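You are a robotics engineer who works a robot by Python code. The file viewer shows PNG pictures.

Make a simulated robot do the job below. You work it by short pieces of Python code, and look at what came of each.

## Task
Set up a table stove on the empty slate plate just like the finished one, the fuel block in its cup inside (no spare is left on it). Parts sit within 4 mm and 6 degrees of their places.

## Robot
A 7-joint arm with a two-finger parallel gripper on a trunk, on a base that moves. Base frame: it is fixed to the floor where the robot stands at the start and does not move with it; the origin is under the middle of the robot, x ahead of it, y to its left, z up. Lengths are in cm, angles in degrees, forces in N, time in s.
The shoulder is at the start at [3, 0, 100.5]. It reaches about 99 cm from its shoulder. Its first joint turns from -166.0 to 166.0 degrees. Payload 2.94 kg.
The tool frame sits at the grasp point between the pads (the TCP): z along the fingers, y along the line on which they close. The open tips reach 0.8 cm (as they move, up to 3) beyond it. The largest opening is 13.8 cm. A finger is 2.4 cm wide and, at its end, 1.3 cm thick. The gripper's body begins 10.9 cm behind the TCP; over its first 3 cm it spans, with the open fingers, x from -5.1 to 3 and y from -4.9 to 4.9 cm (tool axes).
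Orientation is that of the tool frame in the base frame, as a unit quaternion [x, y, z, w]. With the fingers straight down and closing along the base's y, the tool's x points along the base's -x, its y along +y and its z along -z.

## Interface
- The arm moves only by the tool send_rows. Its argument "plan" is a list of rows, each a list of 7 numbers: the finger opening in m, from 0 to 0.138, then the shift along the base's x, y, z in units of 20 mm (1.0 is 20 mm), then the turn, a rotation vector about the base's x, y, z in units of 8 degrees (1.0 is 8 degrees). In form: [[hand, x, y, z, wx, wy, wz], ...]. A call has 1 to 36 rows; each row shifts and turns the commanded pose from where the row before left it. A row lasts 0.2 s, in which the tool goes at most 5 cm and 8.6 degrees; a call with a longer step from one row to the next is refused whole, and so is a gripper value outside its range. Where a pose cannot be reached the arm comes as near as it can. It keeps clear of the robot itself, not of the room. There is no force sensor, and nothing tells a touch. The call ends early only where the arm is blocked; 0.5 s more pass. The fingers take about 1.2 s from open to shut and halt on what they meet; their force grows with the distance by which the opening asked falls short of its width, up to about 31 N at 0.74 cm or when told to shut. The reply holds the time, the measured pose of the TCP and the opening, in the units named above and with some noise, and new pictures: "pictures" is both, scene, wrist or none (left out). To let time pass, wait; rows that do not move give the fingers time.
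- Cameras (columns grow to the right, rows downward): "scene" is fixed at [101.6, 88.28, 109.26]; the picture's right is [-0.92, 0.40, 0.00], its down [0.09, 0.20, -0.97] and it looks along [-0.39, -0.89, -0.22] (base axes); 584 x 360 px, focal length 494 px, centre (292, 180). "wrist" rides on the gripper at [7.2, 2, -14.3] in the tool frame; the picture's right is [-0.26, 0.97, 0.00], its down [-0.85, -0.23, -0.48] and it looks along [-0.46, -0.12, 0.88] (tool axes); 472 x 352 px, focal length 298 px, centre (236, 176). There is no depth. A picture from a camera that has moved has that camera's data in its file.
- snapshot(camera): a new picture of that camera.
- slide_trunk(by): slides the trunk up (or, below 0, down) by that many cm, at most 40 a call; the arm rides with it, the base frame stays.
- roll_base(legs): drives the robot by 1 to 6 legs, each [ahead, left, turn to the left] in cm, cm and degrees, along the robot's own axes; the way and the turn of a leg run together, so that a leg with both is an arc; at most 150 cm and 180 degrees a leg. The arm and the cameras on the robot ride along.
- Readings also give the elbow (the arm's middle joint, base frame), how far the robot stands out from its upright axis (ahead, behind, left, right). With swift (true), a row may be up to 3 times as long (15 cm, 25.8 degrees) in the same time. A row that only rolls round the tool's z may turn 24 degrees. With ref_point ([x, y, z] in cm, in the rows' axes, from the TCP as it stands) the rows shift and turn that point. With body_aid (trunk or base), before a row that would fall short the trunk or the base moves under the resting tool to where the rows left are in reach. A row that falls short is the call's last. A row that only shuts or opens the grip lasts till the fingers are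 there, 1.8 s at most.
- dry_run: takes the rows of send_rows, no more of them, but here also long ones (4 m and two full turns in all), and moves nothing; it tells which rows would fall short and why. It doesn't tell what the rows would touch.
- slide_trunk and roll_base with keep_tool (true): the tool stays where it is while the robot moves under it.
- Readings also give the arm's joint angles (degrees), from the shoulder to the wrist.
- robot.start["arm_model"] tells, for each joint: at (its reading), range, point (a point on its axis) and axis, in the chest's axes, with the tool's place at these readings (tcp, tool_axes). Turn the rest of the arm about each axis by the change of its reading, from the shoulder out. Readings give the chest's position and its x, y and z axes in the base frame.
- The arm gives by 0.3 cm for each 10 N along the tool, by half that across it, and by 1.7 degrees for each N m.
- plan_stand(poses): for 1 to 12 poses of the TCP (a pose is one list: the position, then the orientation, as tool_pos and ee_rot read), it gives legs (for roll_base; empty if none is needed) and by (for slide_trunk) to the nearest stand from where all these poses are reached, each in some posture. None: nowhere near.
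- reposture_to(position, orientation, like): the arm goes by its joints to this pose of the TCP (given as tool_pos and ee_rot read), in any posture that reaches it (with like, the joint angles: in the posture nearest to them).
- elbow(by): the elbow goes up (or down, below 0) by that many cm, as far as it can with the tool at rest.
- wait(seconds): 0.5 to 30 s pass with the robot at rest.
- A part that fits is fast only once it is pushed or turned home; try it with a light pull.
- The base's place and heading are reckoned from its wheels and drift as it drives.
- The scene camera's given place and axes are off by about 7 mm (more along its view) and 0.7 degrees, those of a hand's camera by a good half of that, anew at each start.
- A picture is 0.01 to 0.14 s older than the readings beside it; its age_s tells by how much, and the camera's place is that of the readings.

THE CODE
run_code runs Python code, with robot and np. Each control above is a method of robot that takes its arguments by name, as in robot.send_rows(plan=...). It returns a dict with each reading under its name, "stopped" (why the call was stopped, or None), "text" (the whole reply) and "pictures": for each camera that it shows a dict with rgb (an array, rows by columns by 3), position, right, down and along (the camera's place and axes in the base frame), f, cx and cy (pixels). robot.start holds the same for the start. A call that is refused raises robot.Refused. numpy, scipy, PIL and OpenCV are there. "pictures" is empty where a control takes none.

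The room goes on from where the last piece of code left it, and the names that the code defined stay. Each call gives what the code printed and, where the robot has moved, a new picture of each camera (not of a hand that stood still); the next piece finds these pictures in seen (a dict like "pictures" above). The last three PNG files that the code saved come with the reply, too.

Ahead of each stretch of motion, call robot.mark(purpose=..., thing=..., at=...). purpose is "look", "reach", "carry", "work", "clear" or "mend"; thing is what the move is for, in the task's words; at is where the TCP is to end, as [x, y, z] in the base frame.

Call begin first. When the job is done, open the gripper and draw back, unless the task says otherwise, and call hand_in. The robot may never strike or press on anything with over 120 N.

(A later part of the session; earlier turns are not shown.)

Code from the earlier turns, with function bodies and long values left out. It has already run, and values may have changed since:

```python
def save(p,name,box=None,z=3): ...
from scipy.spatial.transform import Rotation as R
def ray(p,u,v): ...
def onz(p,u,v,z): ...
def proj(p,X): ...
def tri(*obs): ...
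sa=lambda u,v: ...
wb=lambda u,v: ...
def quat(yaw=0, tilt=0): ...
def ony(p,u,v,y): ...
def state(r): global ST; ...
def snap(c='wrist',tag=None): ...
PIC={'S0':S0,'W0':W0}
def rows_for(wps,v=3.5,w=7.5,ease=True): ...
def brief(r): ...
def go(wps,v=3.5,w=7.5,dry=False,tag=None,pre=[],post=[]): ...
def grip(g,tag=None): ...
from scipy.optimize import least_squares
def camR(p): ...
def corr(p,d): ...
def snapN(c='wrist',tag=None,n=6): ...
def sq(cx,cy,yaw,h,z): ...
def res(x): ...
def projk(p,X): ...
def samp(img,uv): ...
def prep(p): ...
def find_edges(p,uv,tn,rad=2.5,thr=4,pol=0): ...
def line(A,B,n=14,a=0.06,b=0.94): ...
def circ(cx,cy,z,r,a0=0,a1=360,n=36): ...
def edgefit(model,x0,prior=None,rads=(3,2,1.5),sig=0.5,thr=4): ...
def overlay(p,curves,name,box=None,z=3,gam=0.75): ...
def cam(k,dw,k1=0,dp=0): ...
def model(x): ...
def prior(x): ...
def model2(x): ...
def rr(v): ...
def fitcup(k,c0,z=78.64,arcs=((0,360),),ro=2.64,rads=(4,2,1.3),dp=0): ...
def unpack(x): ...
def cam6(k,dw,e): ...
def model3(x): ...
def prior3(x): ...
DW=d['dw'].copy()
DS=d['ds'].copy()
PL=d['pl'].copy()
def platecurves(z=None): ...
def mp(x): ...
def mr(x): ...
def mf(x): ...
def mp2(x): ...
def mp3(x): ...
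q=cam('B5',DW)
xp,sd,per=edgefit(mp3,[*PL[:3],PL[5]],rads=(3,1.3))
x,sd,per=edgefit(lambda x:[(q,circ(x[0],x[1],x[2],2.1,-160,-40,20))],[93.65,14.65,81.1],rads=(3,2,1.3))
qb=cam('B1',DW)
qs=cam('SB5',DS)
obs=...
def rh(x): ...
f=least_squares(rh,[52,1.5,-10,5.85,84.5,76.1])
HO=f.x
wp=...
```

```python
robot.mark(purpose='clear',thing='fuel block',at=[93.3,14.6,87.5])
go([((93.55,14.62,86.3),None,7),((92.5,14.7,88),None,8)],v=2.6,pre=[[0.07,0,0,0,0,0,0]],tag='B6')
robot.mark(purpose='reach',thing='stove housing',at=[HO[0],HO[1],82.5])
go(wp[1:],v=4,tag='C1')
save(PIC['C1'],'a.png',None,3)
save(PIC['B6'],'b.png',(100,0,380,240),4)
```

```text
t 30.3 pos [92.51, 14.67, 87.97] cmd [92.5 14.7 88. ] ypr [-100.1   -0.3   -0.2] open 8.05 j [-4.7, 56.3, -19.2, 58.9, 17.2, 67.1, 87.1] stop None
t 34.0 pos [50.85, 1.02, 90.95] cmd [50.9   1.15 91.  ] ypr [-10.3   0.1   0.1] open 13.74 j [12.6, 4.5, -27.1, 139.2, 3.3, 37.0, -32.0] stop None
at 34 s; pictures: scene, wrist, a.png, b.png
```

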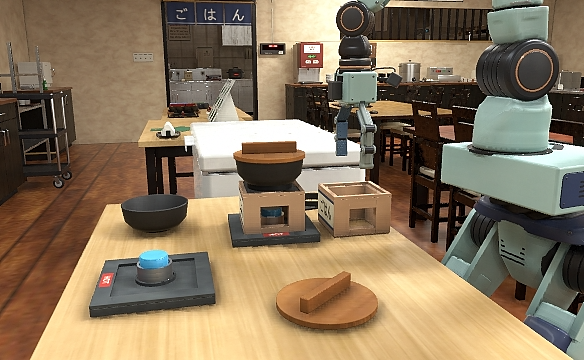

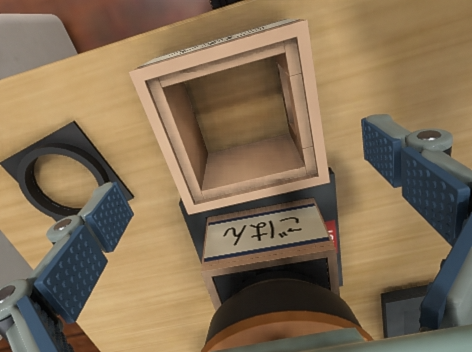

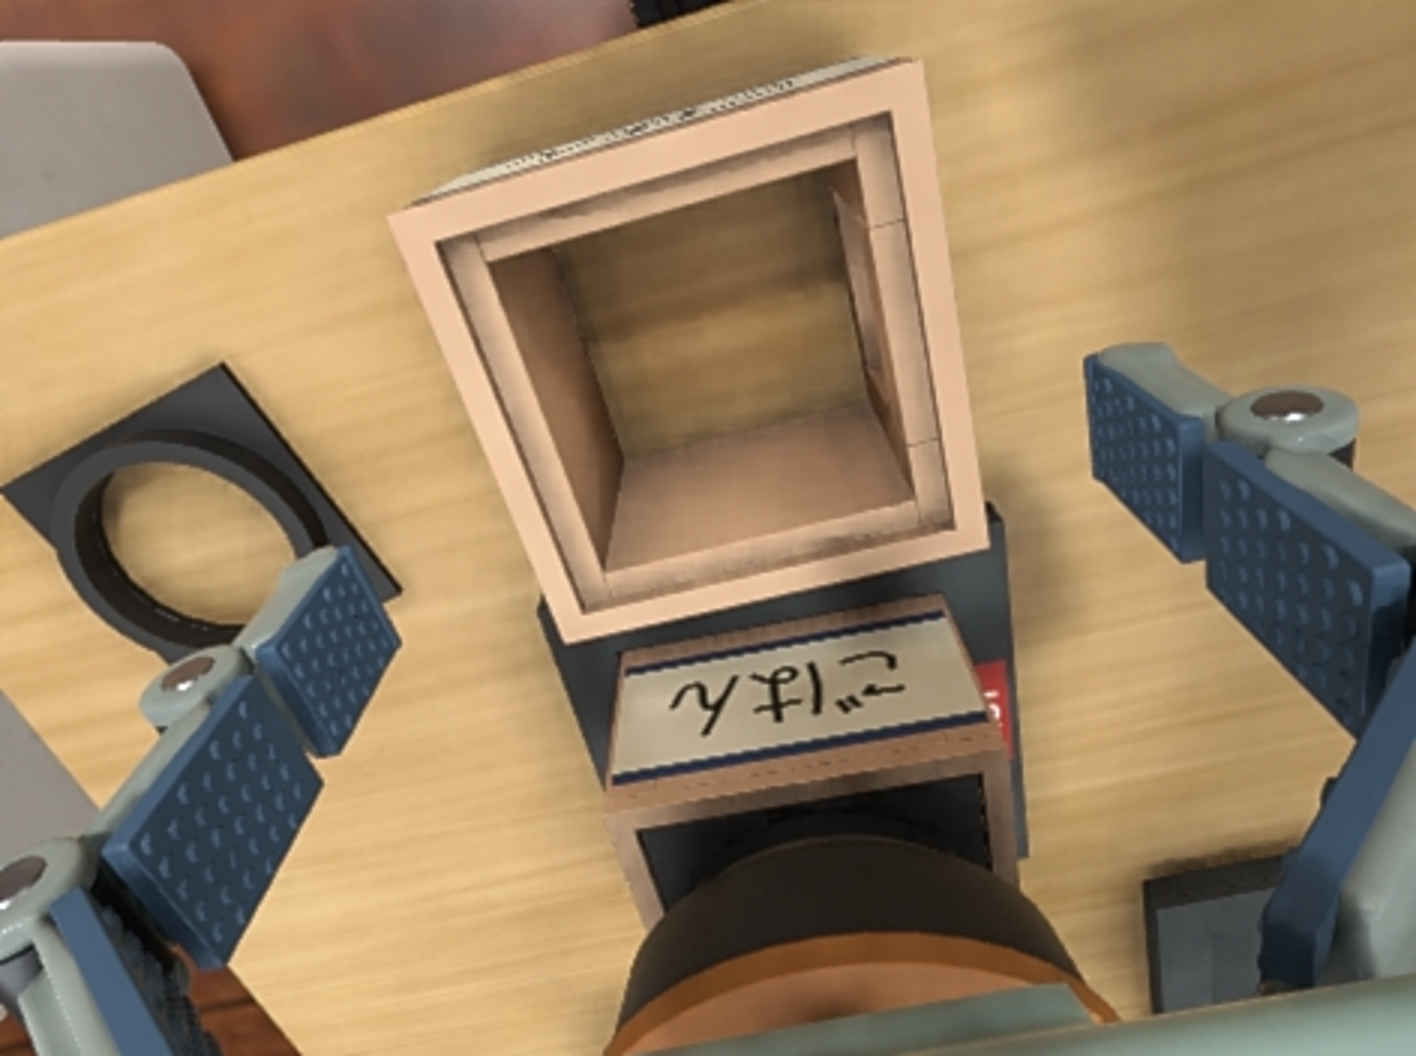

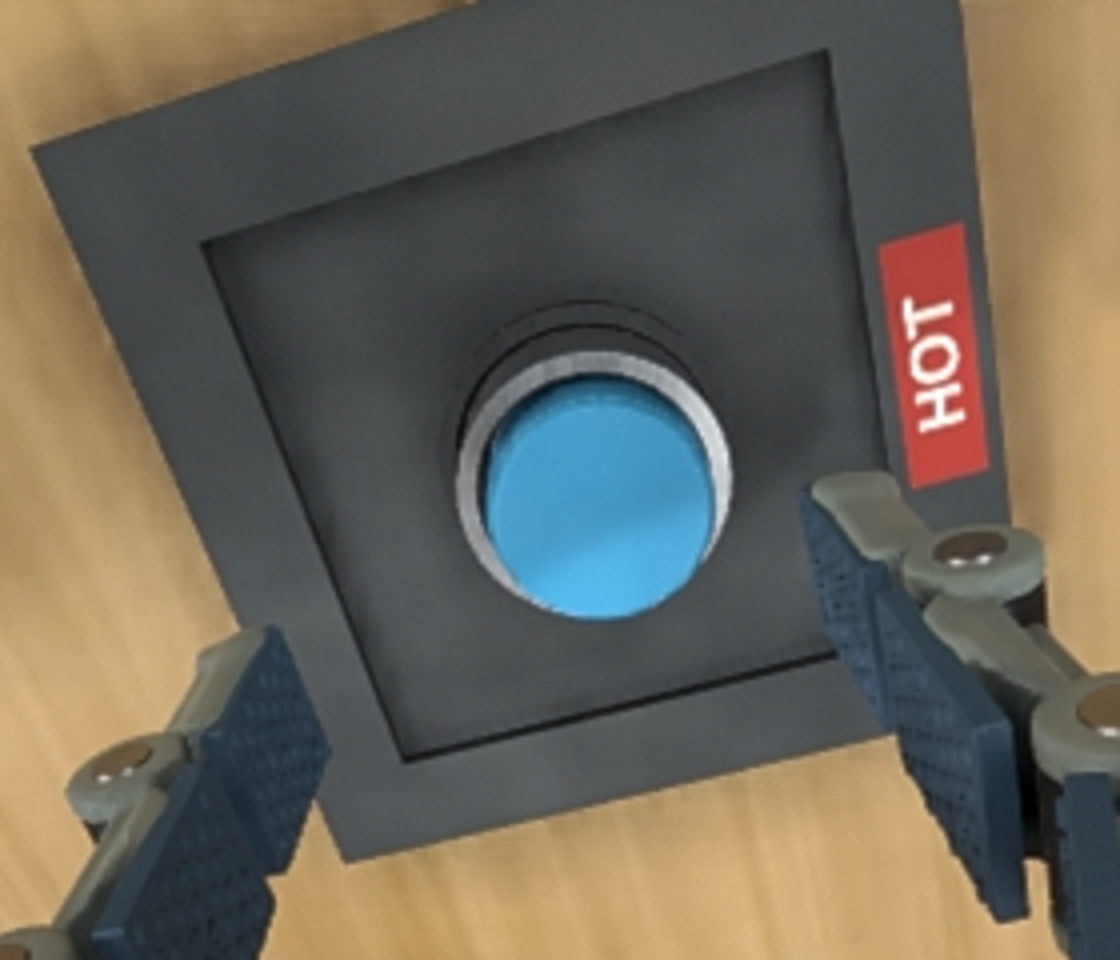

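```python
qc=cam('C1',DW);qs=cam('SC1',DS);qb=cam('B1',DW)
obs=[(qc,'t',0,(388/3,217/3)),(qc,'t',1,(921/3,62/3)),(qc,'t',2,(989/3,548/3)),(qc,'t',3,(565/3,643/3)),(qb,'t',1,(95/3,966/3)),(qb,'b',2,(583/3,670/3)),(qb,'b',1,(248/3,740/3))]+[(qs,k,i,(200+u/7,130+v/7)) for k,i,(u,v) in[('t',2,(940,472)),('t',1,(1340,447)),('t',3,(828,378)),('t',0,(1188,358)),('b',2,(942,752)),('b',1,(1325,722))]]
f=least_squares(rh,HO);HO=f.x;print(HO.round(2),f.fun.round(1))
def mh(x):
    T=sq(*x[:4],x[4]);B=sq(*x[:4],x[5]);qb2=dict(qb);qb2['position']=qb['position']+x[6:9];qs2=dict(qs);qs2['position']=qs['position']+x[9:12]
    return [(qc,line(T[1],T[2])),(qc,line(T[2],T[3])),(qc,line(T[3],T[0])),(qc,line(B[0],B[1],10,.2,.9)),(qb2,line(T[1],B[1],10,.1,.5)),(qb2,line(T[1],T[0],8,.02,.25)),(qb2,line(B[2],B[3],10,.1,.9)),(qb2,line(B[2],B[1],5,.02,.15)),
     (qs2,line(T[1],B[1],10,.15,.7)),(qs2,line(T[3],B[3],10,.15,.9)),(qs2,line(T[3],T[0],10)),(qs2,line(T[0],T[1],10)),(qs2,line(B[1],B[2],10)),(qs2,line(B[2],B[3],10))]
x,sd,per=edgefit(mh,np.r_[HO,np.zeros(6)],lambda x:np.r_[x[6:9]/.1,x[9:12]/.15],rads=(2,1.3));print(x.round(2),sd.round(2),per);HO=x[:6].copy()
def mi(x):
    I=sq(*HO[:3],x[0],HO[4]);L=sq(*HO[:3],x[1],x[2])
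    return [(qc,line(I[1],I[2])),(qc,line(I[3],I[0])),(qc,line(L[0],L[1])),(qc,line(L[3],L[0])),(qc,line(L[1],L[2]))]
print([onz(qc,u/3,v/3,HO[4]).round(2) for u,v in((435,241),(892,111),(957,529),(581,614))])
print([onz(qc,u/3,v/3,HO[4]-.6).round(2) for u,v in((487,262),(856,159),(916,501),(606,570))])
T=sq(*HO[:4],HO[4]);B=sq(*HO[:4],HO[5])
cs=[line(T[i],T[(i+1)%4],20,0,1) for i in range(4)]+[line(B[i],B[(i+1)%4],20,0,1) for i in range(4)]
overlay(qc,cs,'a.png',(110,5,350,230),5);overlay(qs,cs,'b.png',(305,170,405,245),10)
```

```text
[ 50.82   1.23 -10.87   5.95  84.39  76.11] [ 0.3  0.5 -0.5  0.7 -1.2 -0.2 -0.  -0.5 -0.4 -0.2  0.5 -1.7 -1.7 -0.   0.1 -0.5 -0.2 -0.4  0.1 -0.5  0.  -0.6 -0.7 -0.3  0.4 -0.5]
[ 50.84   1.26 -10.75   6.01  84.4   76.21   0.1    0.1    0.04  -0.01  -0.1    0.21] [0.02 0.01 0.1  0.02 0.05 0.07 0.06 0.04 0.04 0.08 0.12 0.06] [(14, 0.05, 0.2), (14, 0.03, 0.09), (14, -0.02, 0.1), (10, 0.0, 0.38), (10, 0.06, 0.12), (8, 0.09, 0.06), (9, 0.04, 0.39), (5, 0.27, 0.08), (10, -0.24, 0.26), (9, -0.02, 0.05), (9, -0.19, 0.36), (10, 0.79, 0.09), (10, 0.28, 0.13), (5, -0.12, 0.16)]
[array([44.71, -2.84, 84.4 ]), array([46.68,  7.38, 84.4 ]), array([56.92,  5.45, 84.4 ]), array([54.92, -4.86, 84.4 ])]
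[array([45.66, -2.22, 83.8 ]), array([47.33,  6.41, 83.8 ]), array([56.  ,  4.76, 83.8 ]), array([54.26, -3.77, 83.8 ])]
at 34 s; pictures: a.png, b.png
```

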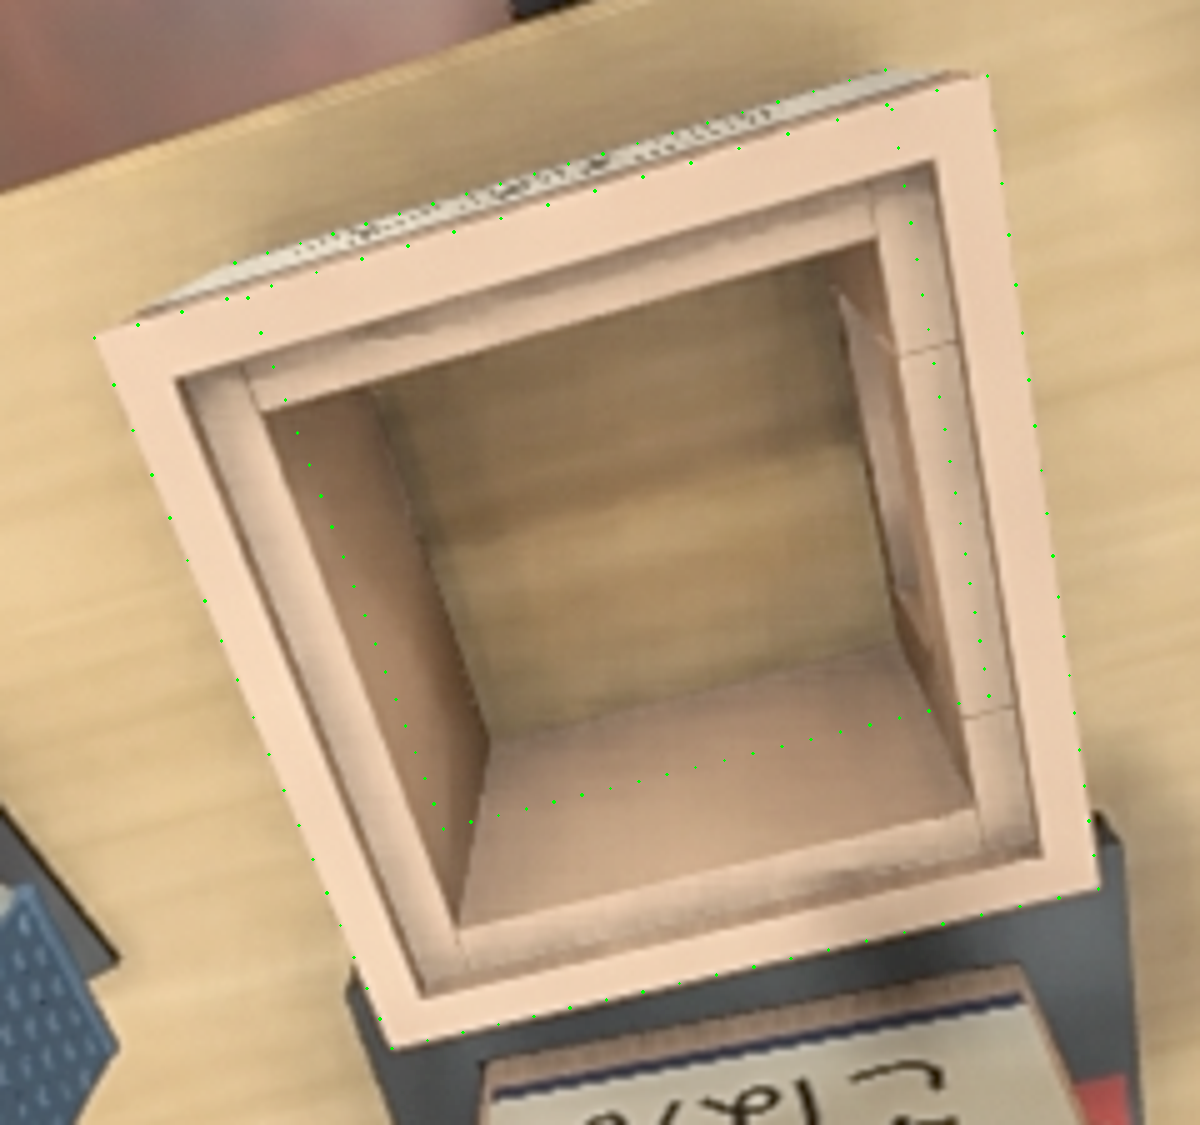

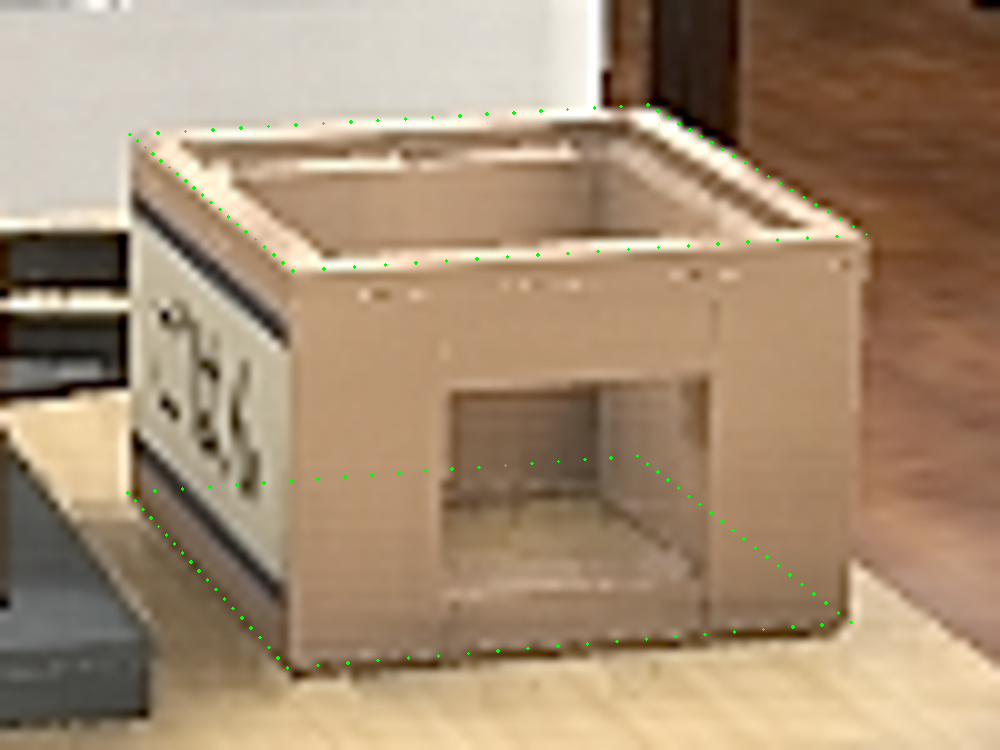

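```python
robot.mark(purpose='reach',thing='stove housing',at=[50.85,1.3,83.0])
r=go([((50.85,1.3,87),quat(-10.7),13.8),((50.85,1.3,83.0),None,13.8)],v=2.0,tag='C2')
def fith(k,x0,h=5.95,rads=(4,2,1.3),sides=((0,1,.05,.95),(2,3,.05,.95),(1,2,.03,.25),(0,3,.03,.25)),show=None):
    q=cam(k,DW)
    def m(x):
        T=sq(x[0],x[1],x[2],h,x[3]);return [(q,line(T[i],T[j],12,a,b)) for i,j,a,b in sides]
    x,sd,per=edgefit(m,x0,rads=rads);print('housing',x.round(2),per)
    if show:
        T=sq(x[0],x[1],x[2],h,x[3]);overlay(q,[line(T[i],T[(i+1)%4],20,0,1) for i in range(4)],show,None,3)
    return x
x=fith('C2',[50.83,1.26,-10.9,84.4],show='a.png')
```

```text
t 35.5 pos [51.03, 1.33, 82.96] cmd [50.85  1.3  83.  ] ypr [-10.9  -0.2  -0.2] open 13.74 j [19.6, 18.5, -20.4, 142.2, 17.6, 21.0, -44.6] stop None
housing [ 50.81   1.39 -10.69  84.55] [(12, 0.17, 0.16), (12, 0.35, 0.18), (12, -0.25, 0.42), (12, 0.21, 0.16)]
at 36 s; pictures: scene, wrist, a.png
```

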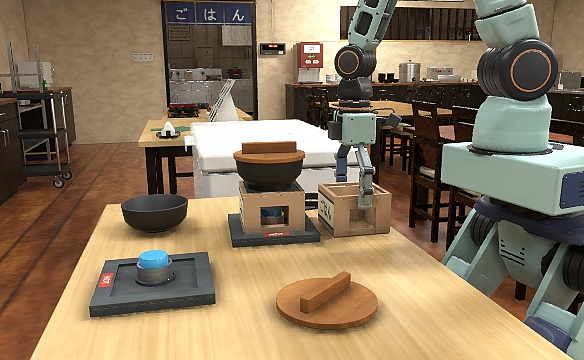

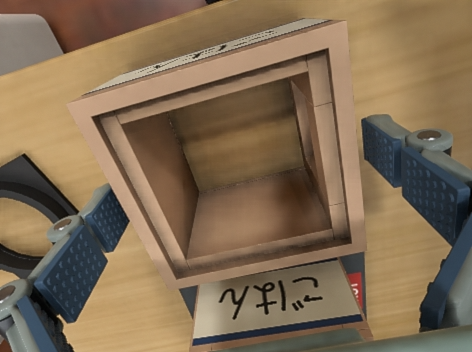

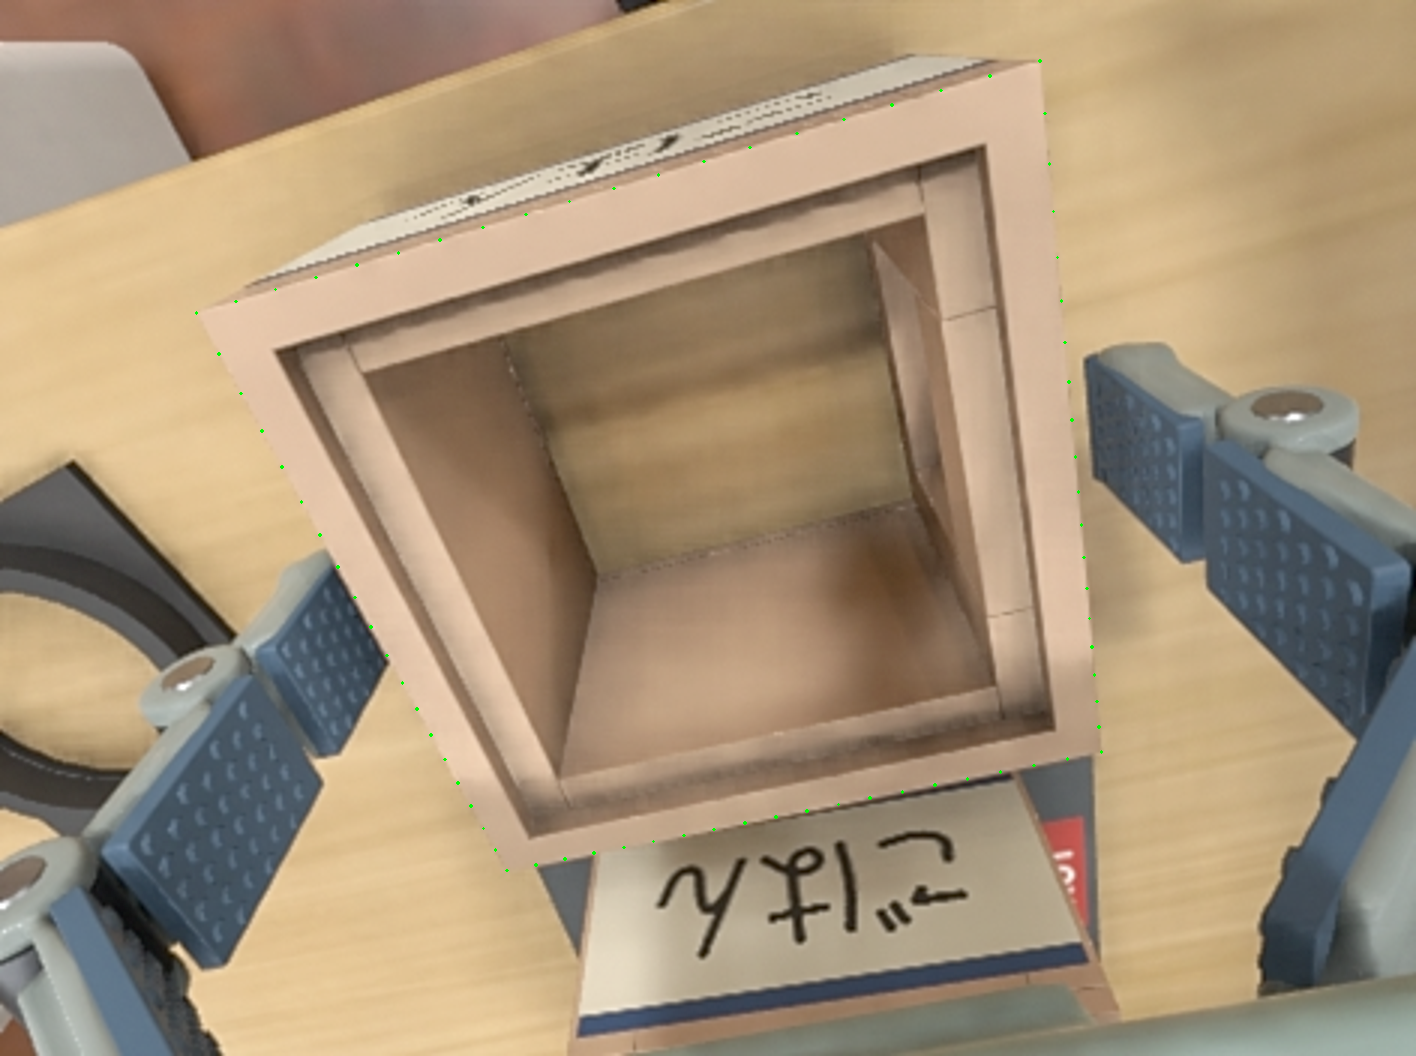

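```python
r=grip(11.0,tag='C3')
x=fith('C3',[50.83,1.33,-10.8,84.5])
wp=[((50.9,1.8,87),None,None),((51.5,5,91.5),None,None),((55,13.5,94),quat(-16),None),((66,19,94),quat(-50),None),((86,16,92),quat(-95),None),((93.5,14.65,89.8),quat(-99.8),None)]
go(wp,v=3.2,w=6,dry=True)
```

```text
t 36.3 pos [51.02, 1.3, 82.98] cmd [50.85  1.3  83.  ] ypr [-10.9  -0.2  -0.2] open 12.0 j [19.7, 18.4, -20.4, 142.2, 17.6, 21.0, -44.7] stop None
housing [ 50.82   1.42 -10.65  84.56] [(12, 0.1, 0.11), (12, 0.33, 0.18), (12, -0.38, 0.45), (12, 0.16, 0.12)]
24 every row is in reach
at 36 s; pictures: scene, wrist
```

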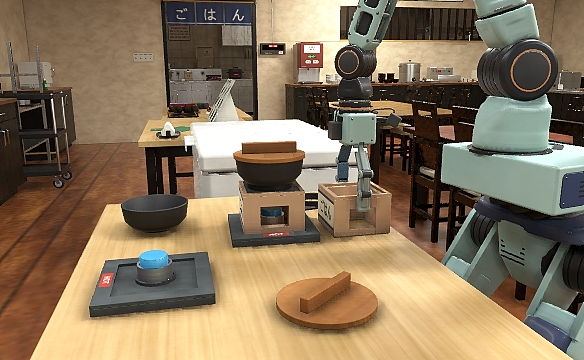

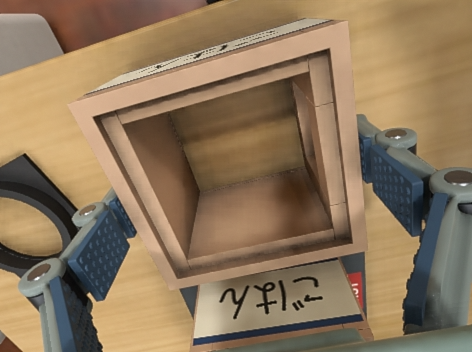

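```python
robot.mark(purpose='carry',thing='stove housing',at=[93.6,14.65,84.3])
wp=[((50.9,1.8,87),None,None),((51.5,5,91.5),None,None),((55,13.5,94),quat(-16),None),((66,19,94),quat(-50),None),((86,16,92),quat(-95),None),((92.8,14.8,90.3),quat(-99.8),None),((93.6,14.65,88.8),None,None),((93.6,14.65,85.8),None,None)]
r=go(wp,v=3.0,w=6,tag='C4')
save(PIC['C4'],'a.png',None,3)
save(PIC['SC4'],'b.png',(80,185,230,325),8)
```

```text
t 41.8 pos [93.67, 14.63, 85.63] cmd [93.6  14.65 85.8 ] ypr [-99.7   0.   -0. ] open 12.0 j [-3.6, 60.0, -17.9, 55.2, 16.7, 66.9, 87.6] stop None
at 42 s; pictures: scene, wrist, a.png, b.png
```

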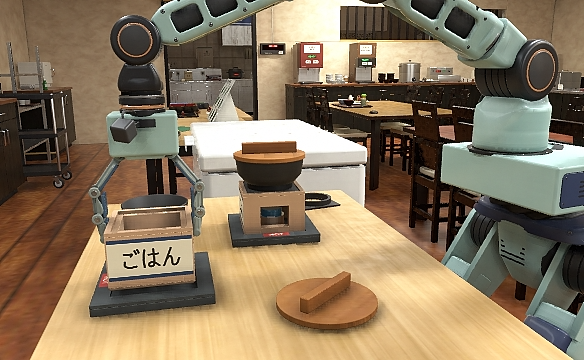

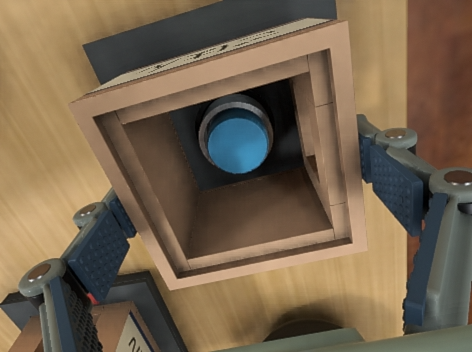

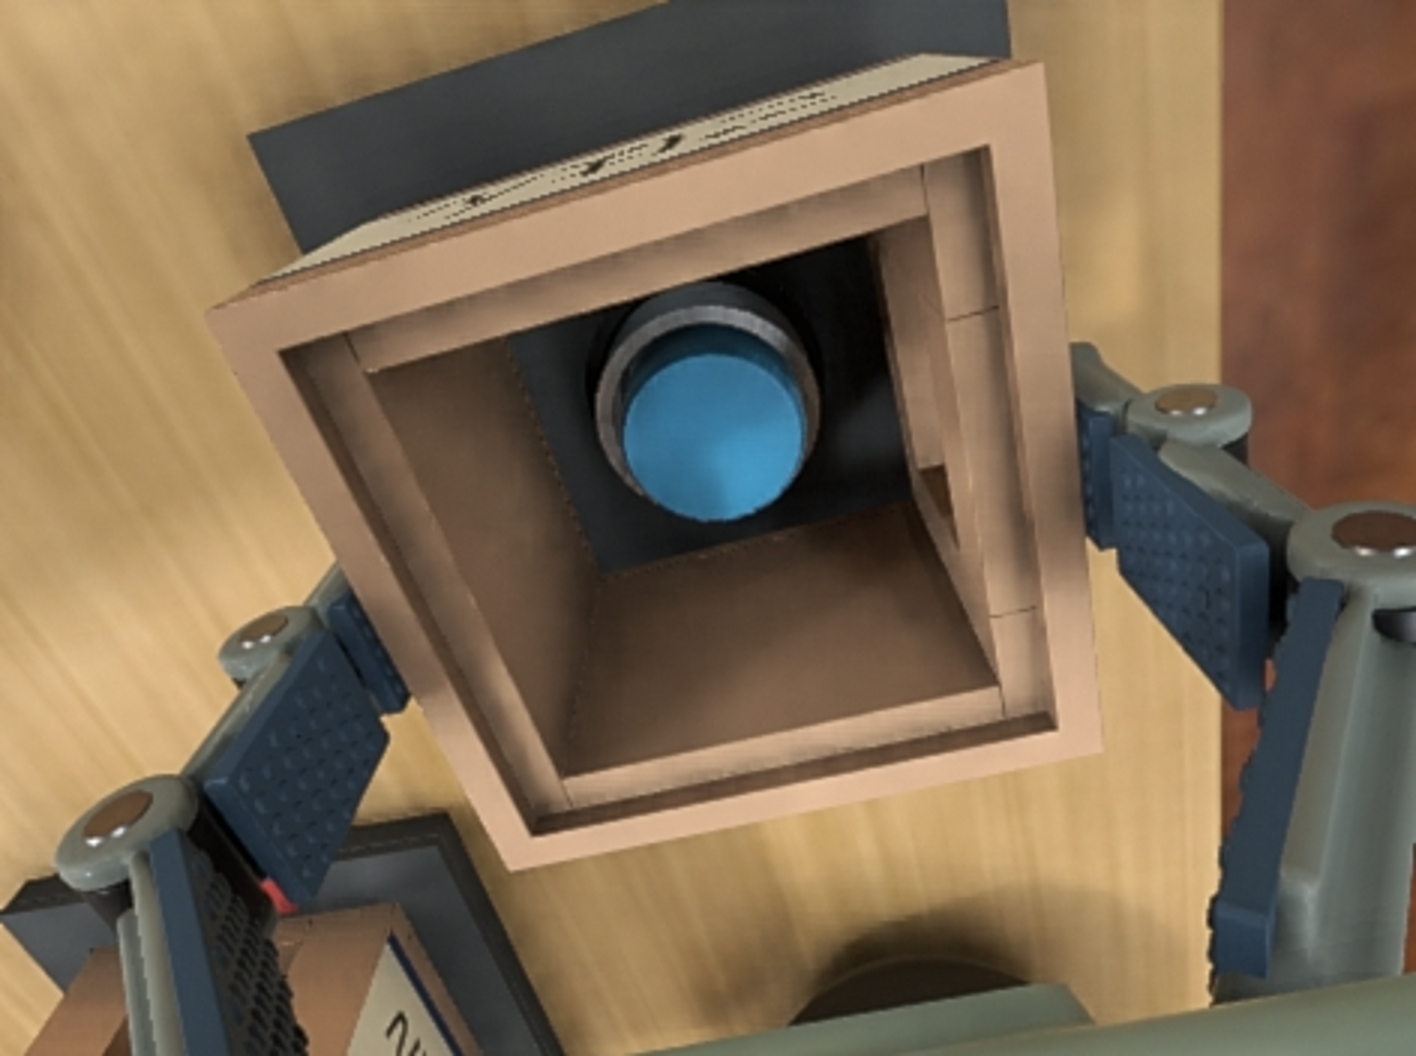

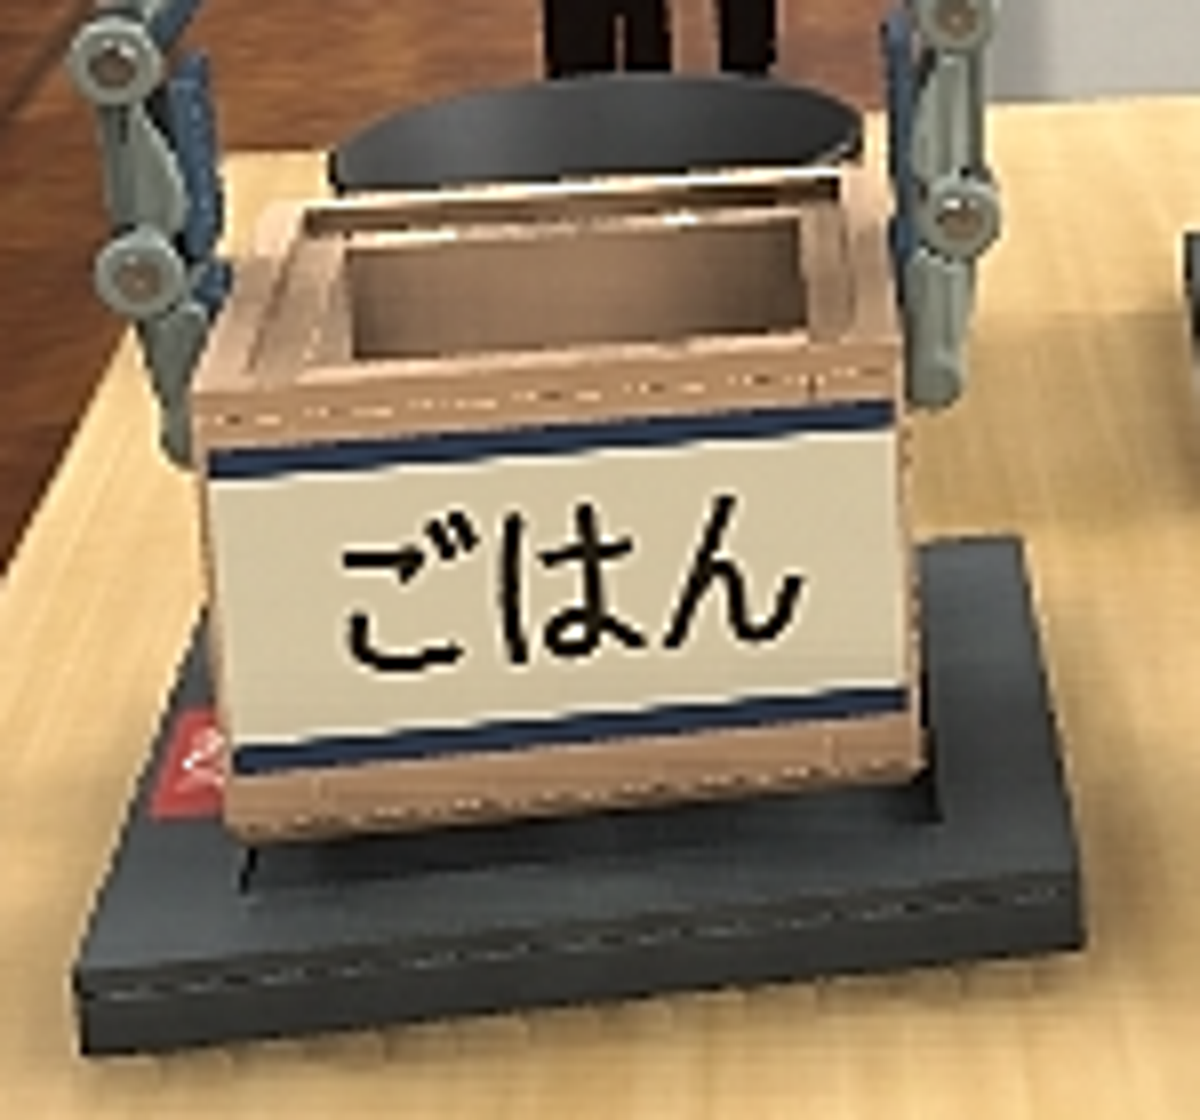

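```python
def box(x,h,dz):
    Rm=R.from_euler('xyz',[x[4],x[5],x[2]],degrees=True)
    return Rm.apply(sq(0,0,0,h,dz))+[x[0],x[1],x[3]]
def fitbox(k,x0,free=False,extra=(4.38,8.25)):
    q=cam(k,DW)
    def m(x):
        hi,H=(x[6],x[7]) if free else extra
        T=box(x,5.98,0);I=box(x,5.2,0);Bi=box(x,hi,-H)
        return [(q,line(T[1],T[2],12,.05,.95)),(q,line(T[2],T[3],12,.05,.95)),(q,line(T[3],T[0],12,.05,.95)),(q,line(T[0],T[1],12,.05,.95)),(q,line(Bi[3],Bi[0],10,.2,.9)),(q,line(Bi[2],Bi[3],10,.1,.9))]
    return q,m
# in C3 (standing on the table) the tool-frame side order is that of yaw -10.7; in C4 it is yaw -100
q,m=fitbox('C3',None,True)
x,sd,per=edgefit(m,[50.82,1.42,-10.7,84.5,0,0,4.38,8.25],lambda x:np.array([x[4]/.15,x[5]/.15,(x[7]-8.25)/.1]),rads=(3,2,1.3));print('C3',x.round(2),per);EX=x[6:8]
q,m=fitbox('C4',None,False,EX)
xh,sd,per=edgefit(m,[93.65,14.8,-99.7,87.2,0,0],rads=(4,2,1.3));print('C4',xh.round(2),sd.round(2),per,'bottom centre',box(xh,1,-8.25).mean(0).round(2))
def mp4(x):
    O=sq(x[0],x[1],x[2],PL[3],x[3]);return [(q,line(O[1],O[2],14,.03,.55)),(q,line(O[1],O[0],8,.02,.15)),(q,line(O[2],O[3],6,.13,.2)),(q,circ(x[0]+.02,x[1]-.02,x[3]+2.08,2.66,10,190,24))]
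xp,sd,per=edgefit(mp4,[93.68,14.66,-9.95,77.82],lambda x:np.array([(x[3]-77.82)/.1]),rads=(3,1.3));print('plate',xp.round(2),sd.round(2),per)
overlay(q,[c[1] for c in m(xh)+mp4(xp)],'a.png',None,3)
qs=cam('SC4',DS)
B=box(xh,5.98,-8.25);T=box(xh,5.98,0)
overlay(qs,[line(B[i],B[(i+1)%4],20,0,1) for i in range(4)]+[line(T[i],T[(i+1)%4],20,0,1) for i in range(4)]+platecurves()[4:],'b.png',(80,185,230,325),8)
```

```text
C3 [ 50.85   1.4  -10.67  84.5   -0.06  -0.17   4.34   8.31] [(12, -0.01, 0.32), (12, 0.08, 0.18), (12, -0.12, 0.37), (12, -0.01, 0.11), (10, 0.15, 0.39), (10, -0.19, 0.73)]
C4 [ 93.8   14.75 -99.68  87.28  -0.06   0.06] [0.01 0.01 0.07 0.01 0.11 0.08] [(12, -0.17, 0.43), (12, 0.17, 0.04), (12, -0.1, 0.16), (12, -0.03, 0.14), (9, 0.04, 0.23), (10, -0.24, 0.14)] bottom centre [93.8  14.76 79.03]
plate [93.59 14.58 -9.97 77.94] [0.01 0.01 0.1  0.03] [(14, 0.14, 0.06), (8, -0.03, 0.05), (4, -0.59, 0.11), (23, 0.18, 0.2)]
at 42 s; pictures: a.png, b.png
```

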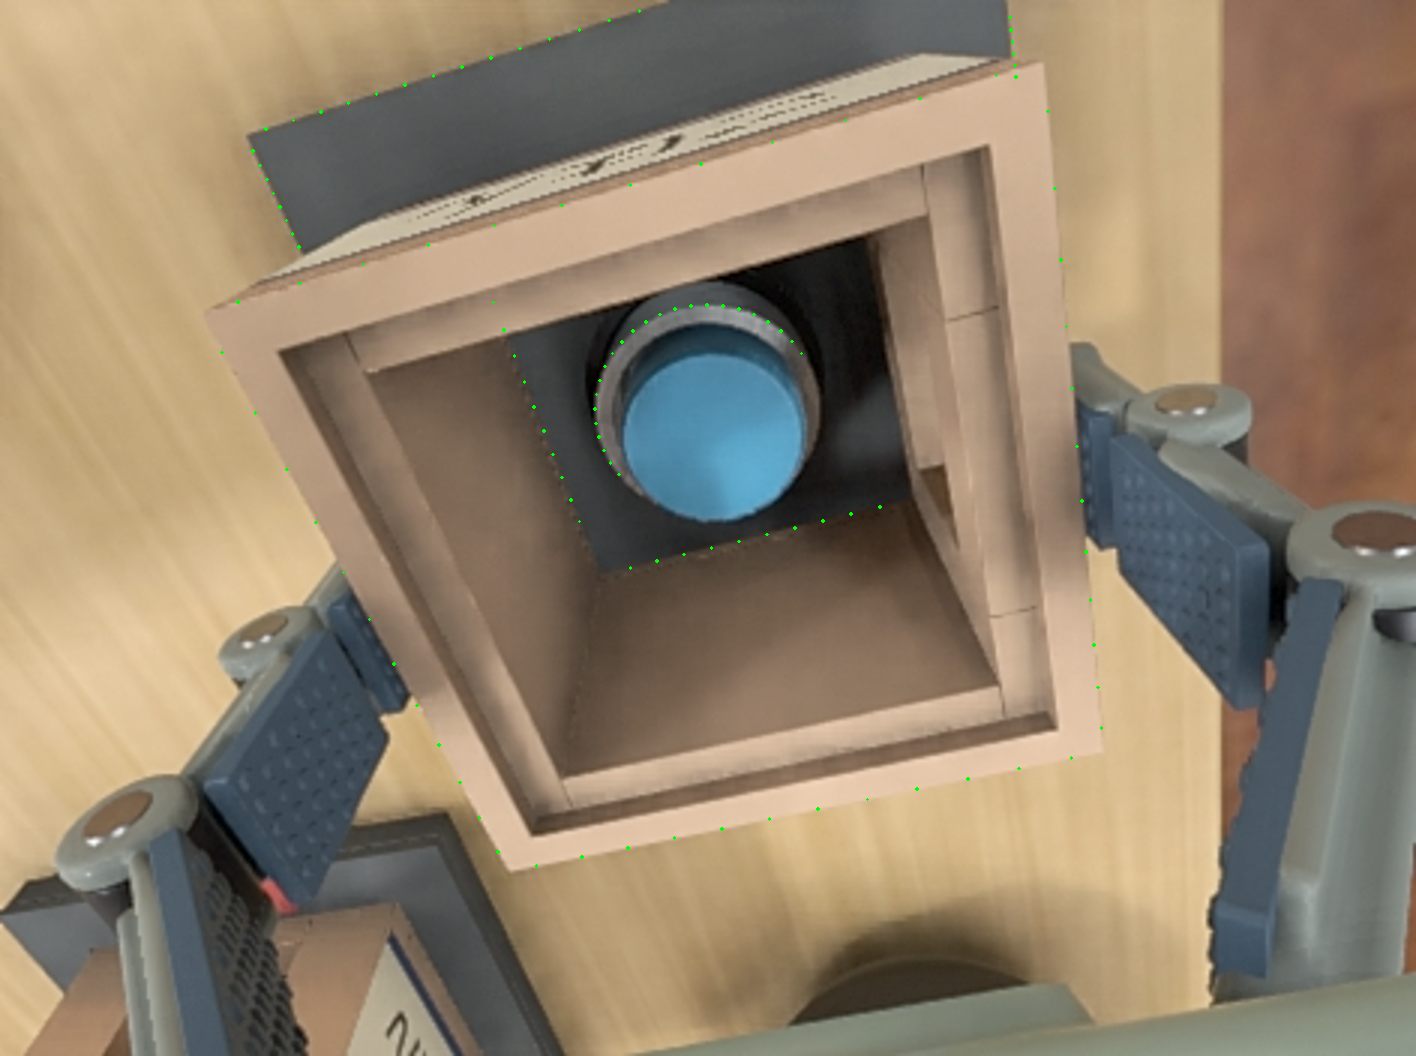

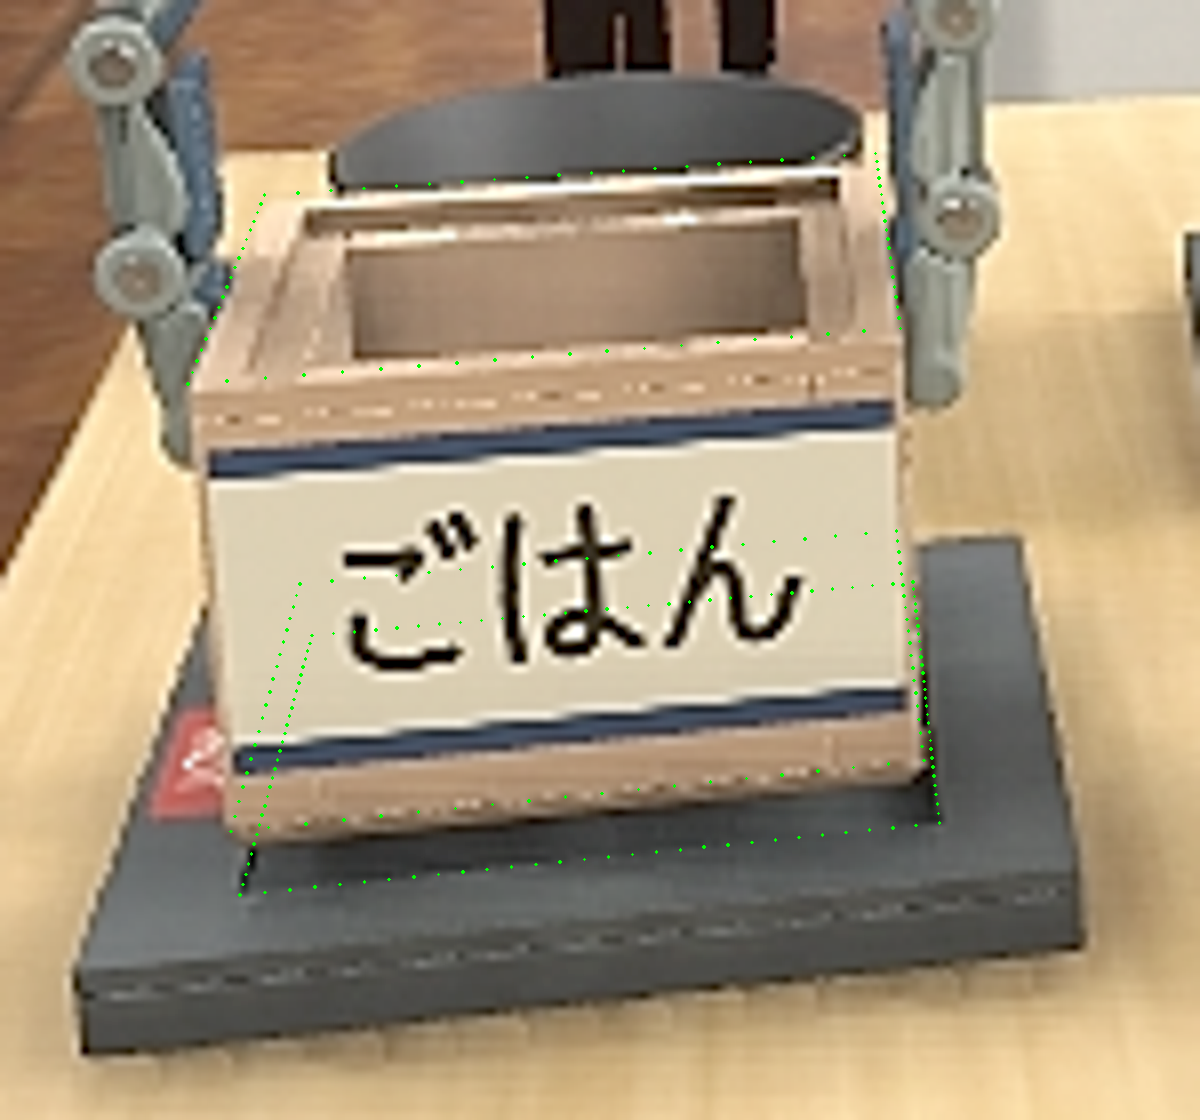

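```python
r=go([((93.44,14.53,85.2),quat(-100.05),None),((93.44,14.53,84.15),None,None)],v=0.55,tag='C5')
q,m=fitbox('C5',None,False,EX)
xh,sd,per=edgefit(m,[93.62,14.62,-100,85.7,0,0],rads=(4,2,1.3));print('C5',xh.round(2),per,'bottom centre',box(xh,1,-8.25).mean(0).round(2))
xp,sd,per=edgefit(mp4,[93.68,14.66,-9.95,77.82],lambda x:np.array([(x[3]-77.82)/.1]),rads=(3,1.3));print('plate',xp.round(2),per)
save(PIC['C5'],'a.png',None,3)
save(PIC['SC5'],'b.png',(80,185,230,325),8)
```

```text
t 42.9 pos [93.43, 14.44, 84.4] cmd [93.44 14.53 84.15] ypr [-99.7   0.2  -0.1] open 12.0 j [-3.4, 61.1, -17.7, 55.4, 16.8, 65.9, 87.4] stop None
C5 [ 93.69  14.76 -99.7   85.86  -0.24  -0.07] [(12, -0.05, 0.37), (12, 0.11, 0.07), (12, -0.05, 0.11), (12, 0.02, 0.12), (9, 0.08, 0.2), (8, -0.27, 0.36)] bottom centre [93.65 14.76 77.61]
plate [ 93.63  14.72 -10.03  77.92] [(12, 0.11, 0.07), (8, 0.0, 0.07), (4, -0.94, 0.4), (24, 0.07, 0.17)]
at 43 s; pictures: scene, wrist, a.png, b.png
```

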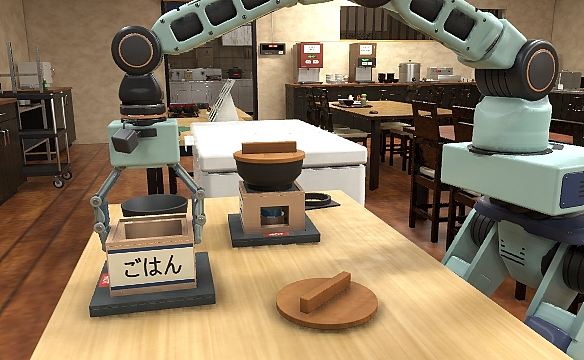

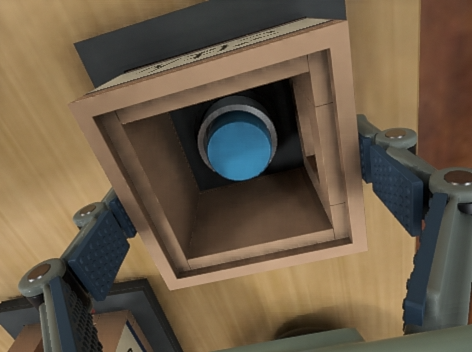

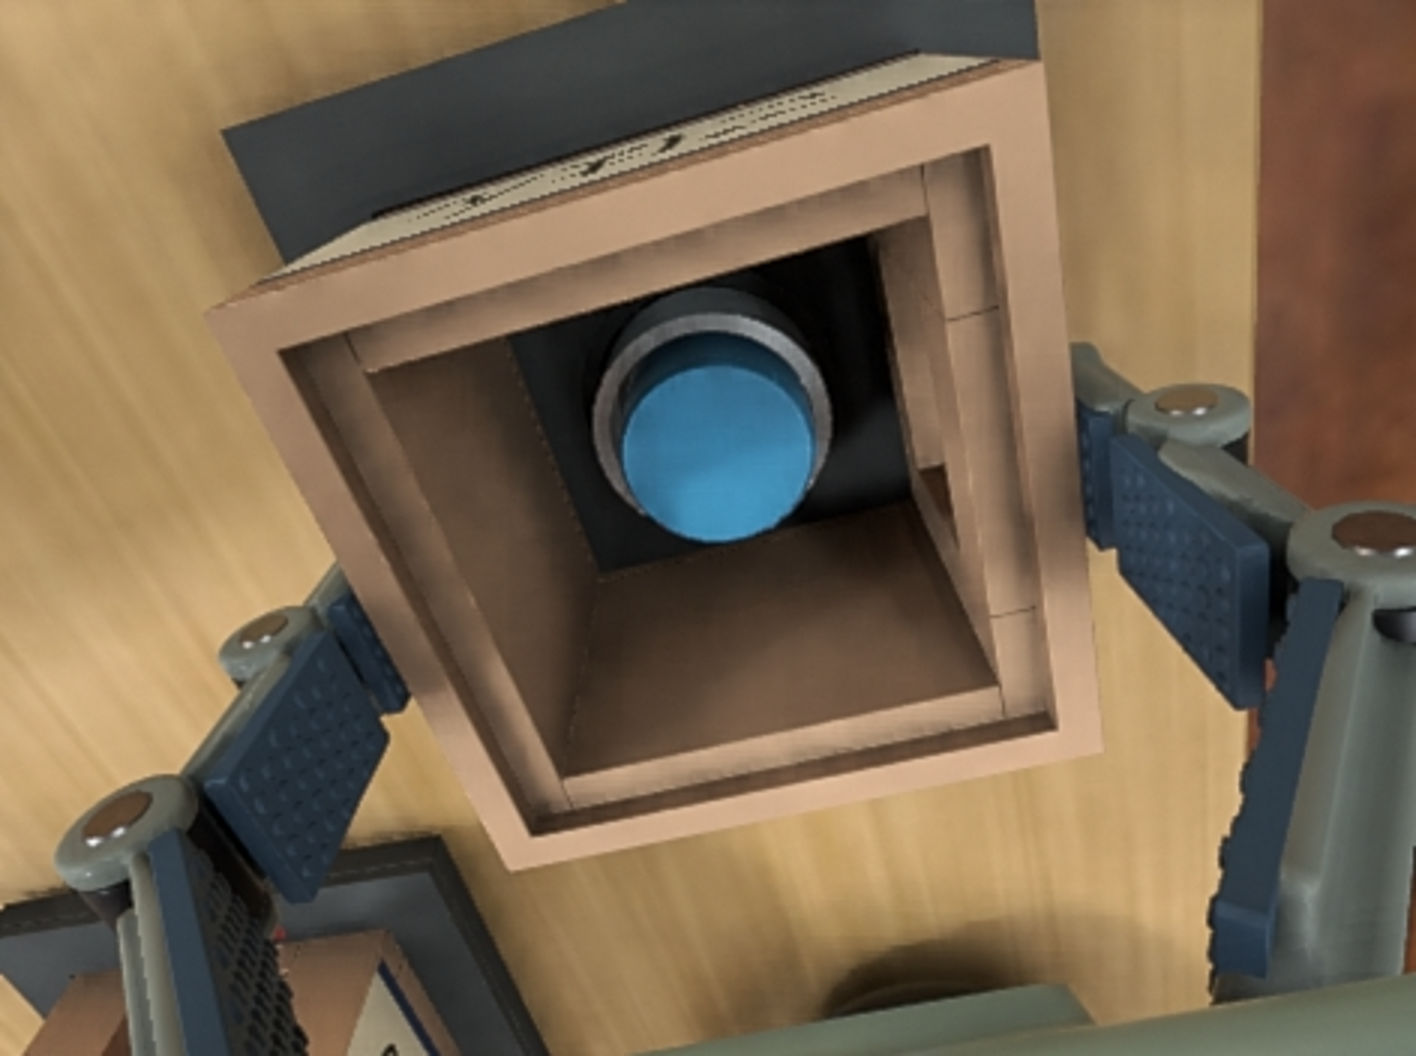

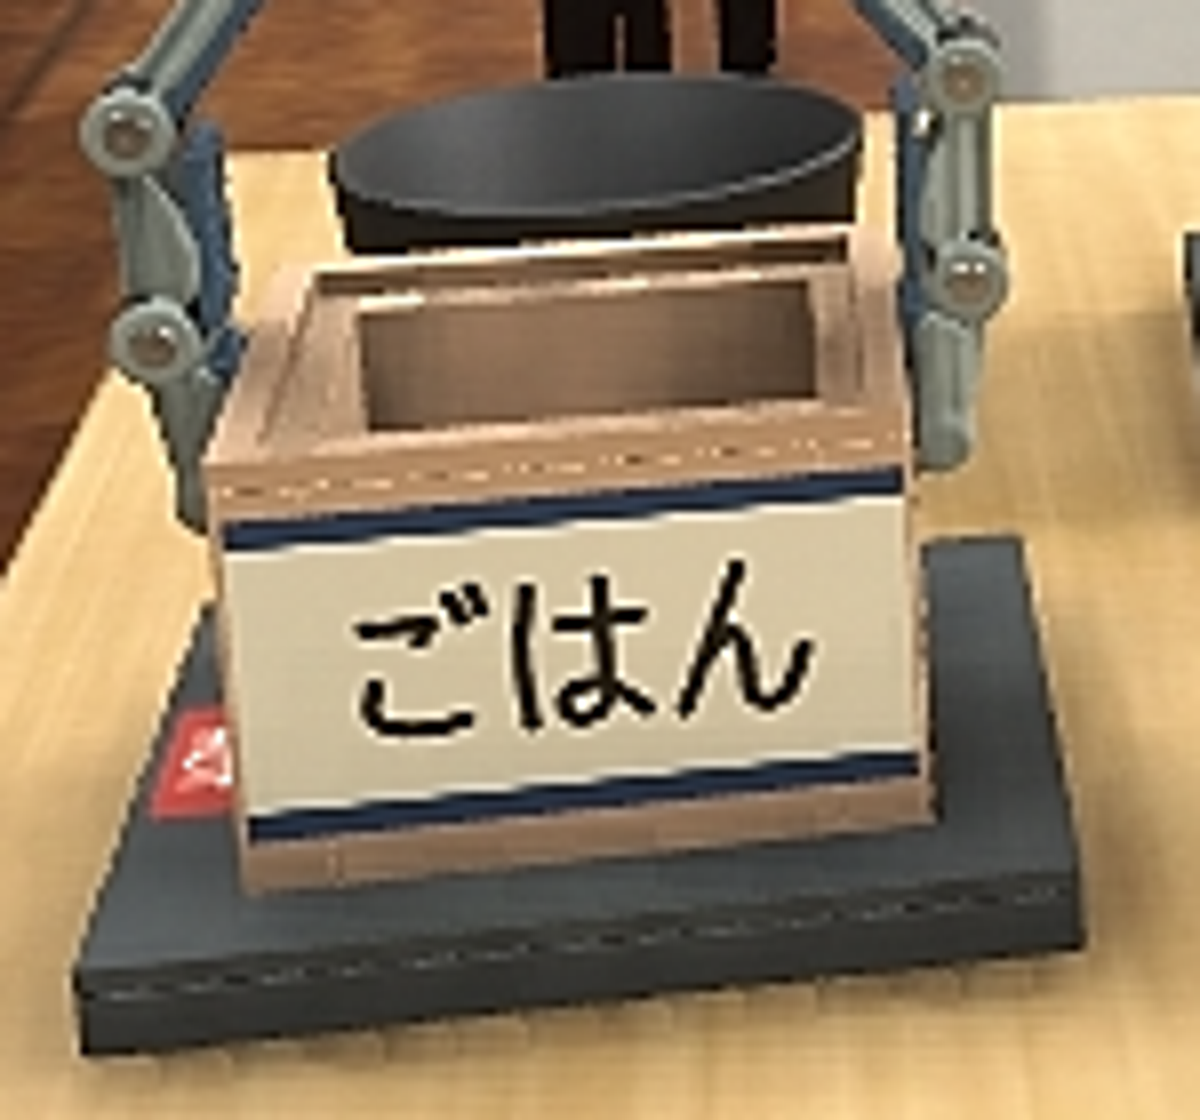

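```python
qc=cam('C1',DW);qc2=cam('C2',DW);qs=cam('SC5',DS)
print([onz(qc,u/3,v/3,76.5).round(2) for u,v in((222,363),(1,489),(398,596))])
save(PIC['C1'],'a.png',(0,110,150,240),8)
save(PIC['SC5'],'b.png',(225,130,350,250),10)
save(PIC['W1'],'c.png',(0,130,300,352),4)
```

```text
[array([ 45.23, -14.11,  76.5 ]), array([ 45.47, -24.25,  76.5 ]), array([ 55.35, -14.18,  76.5 ])]
at 43 s; pictures: a.png, b.png, c.png
```

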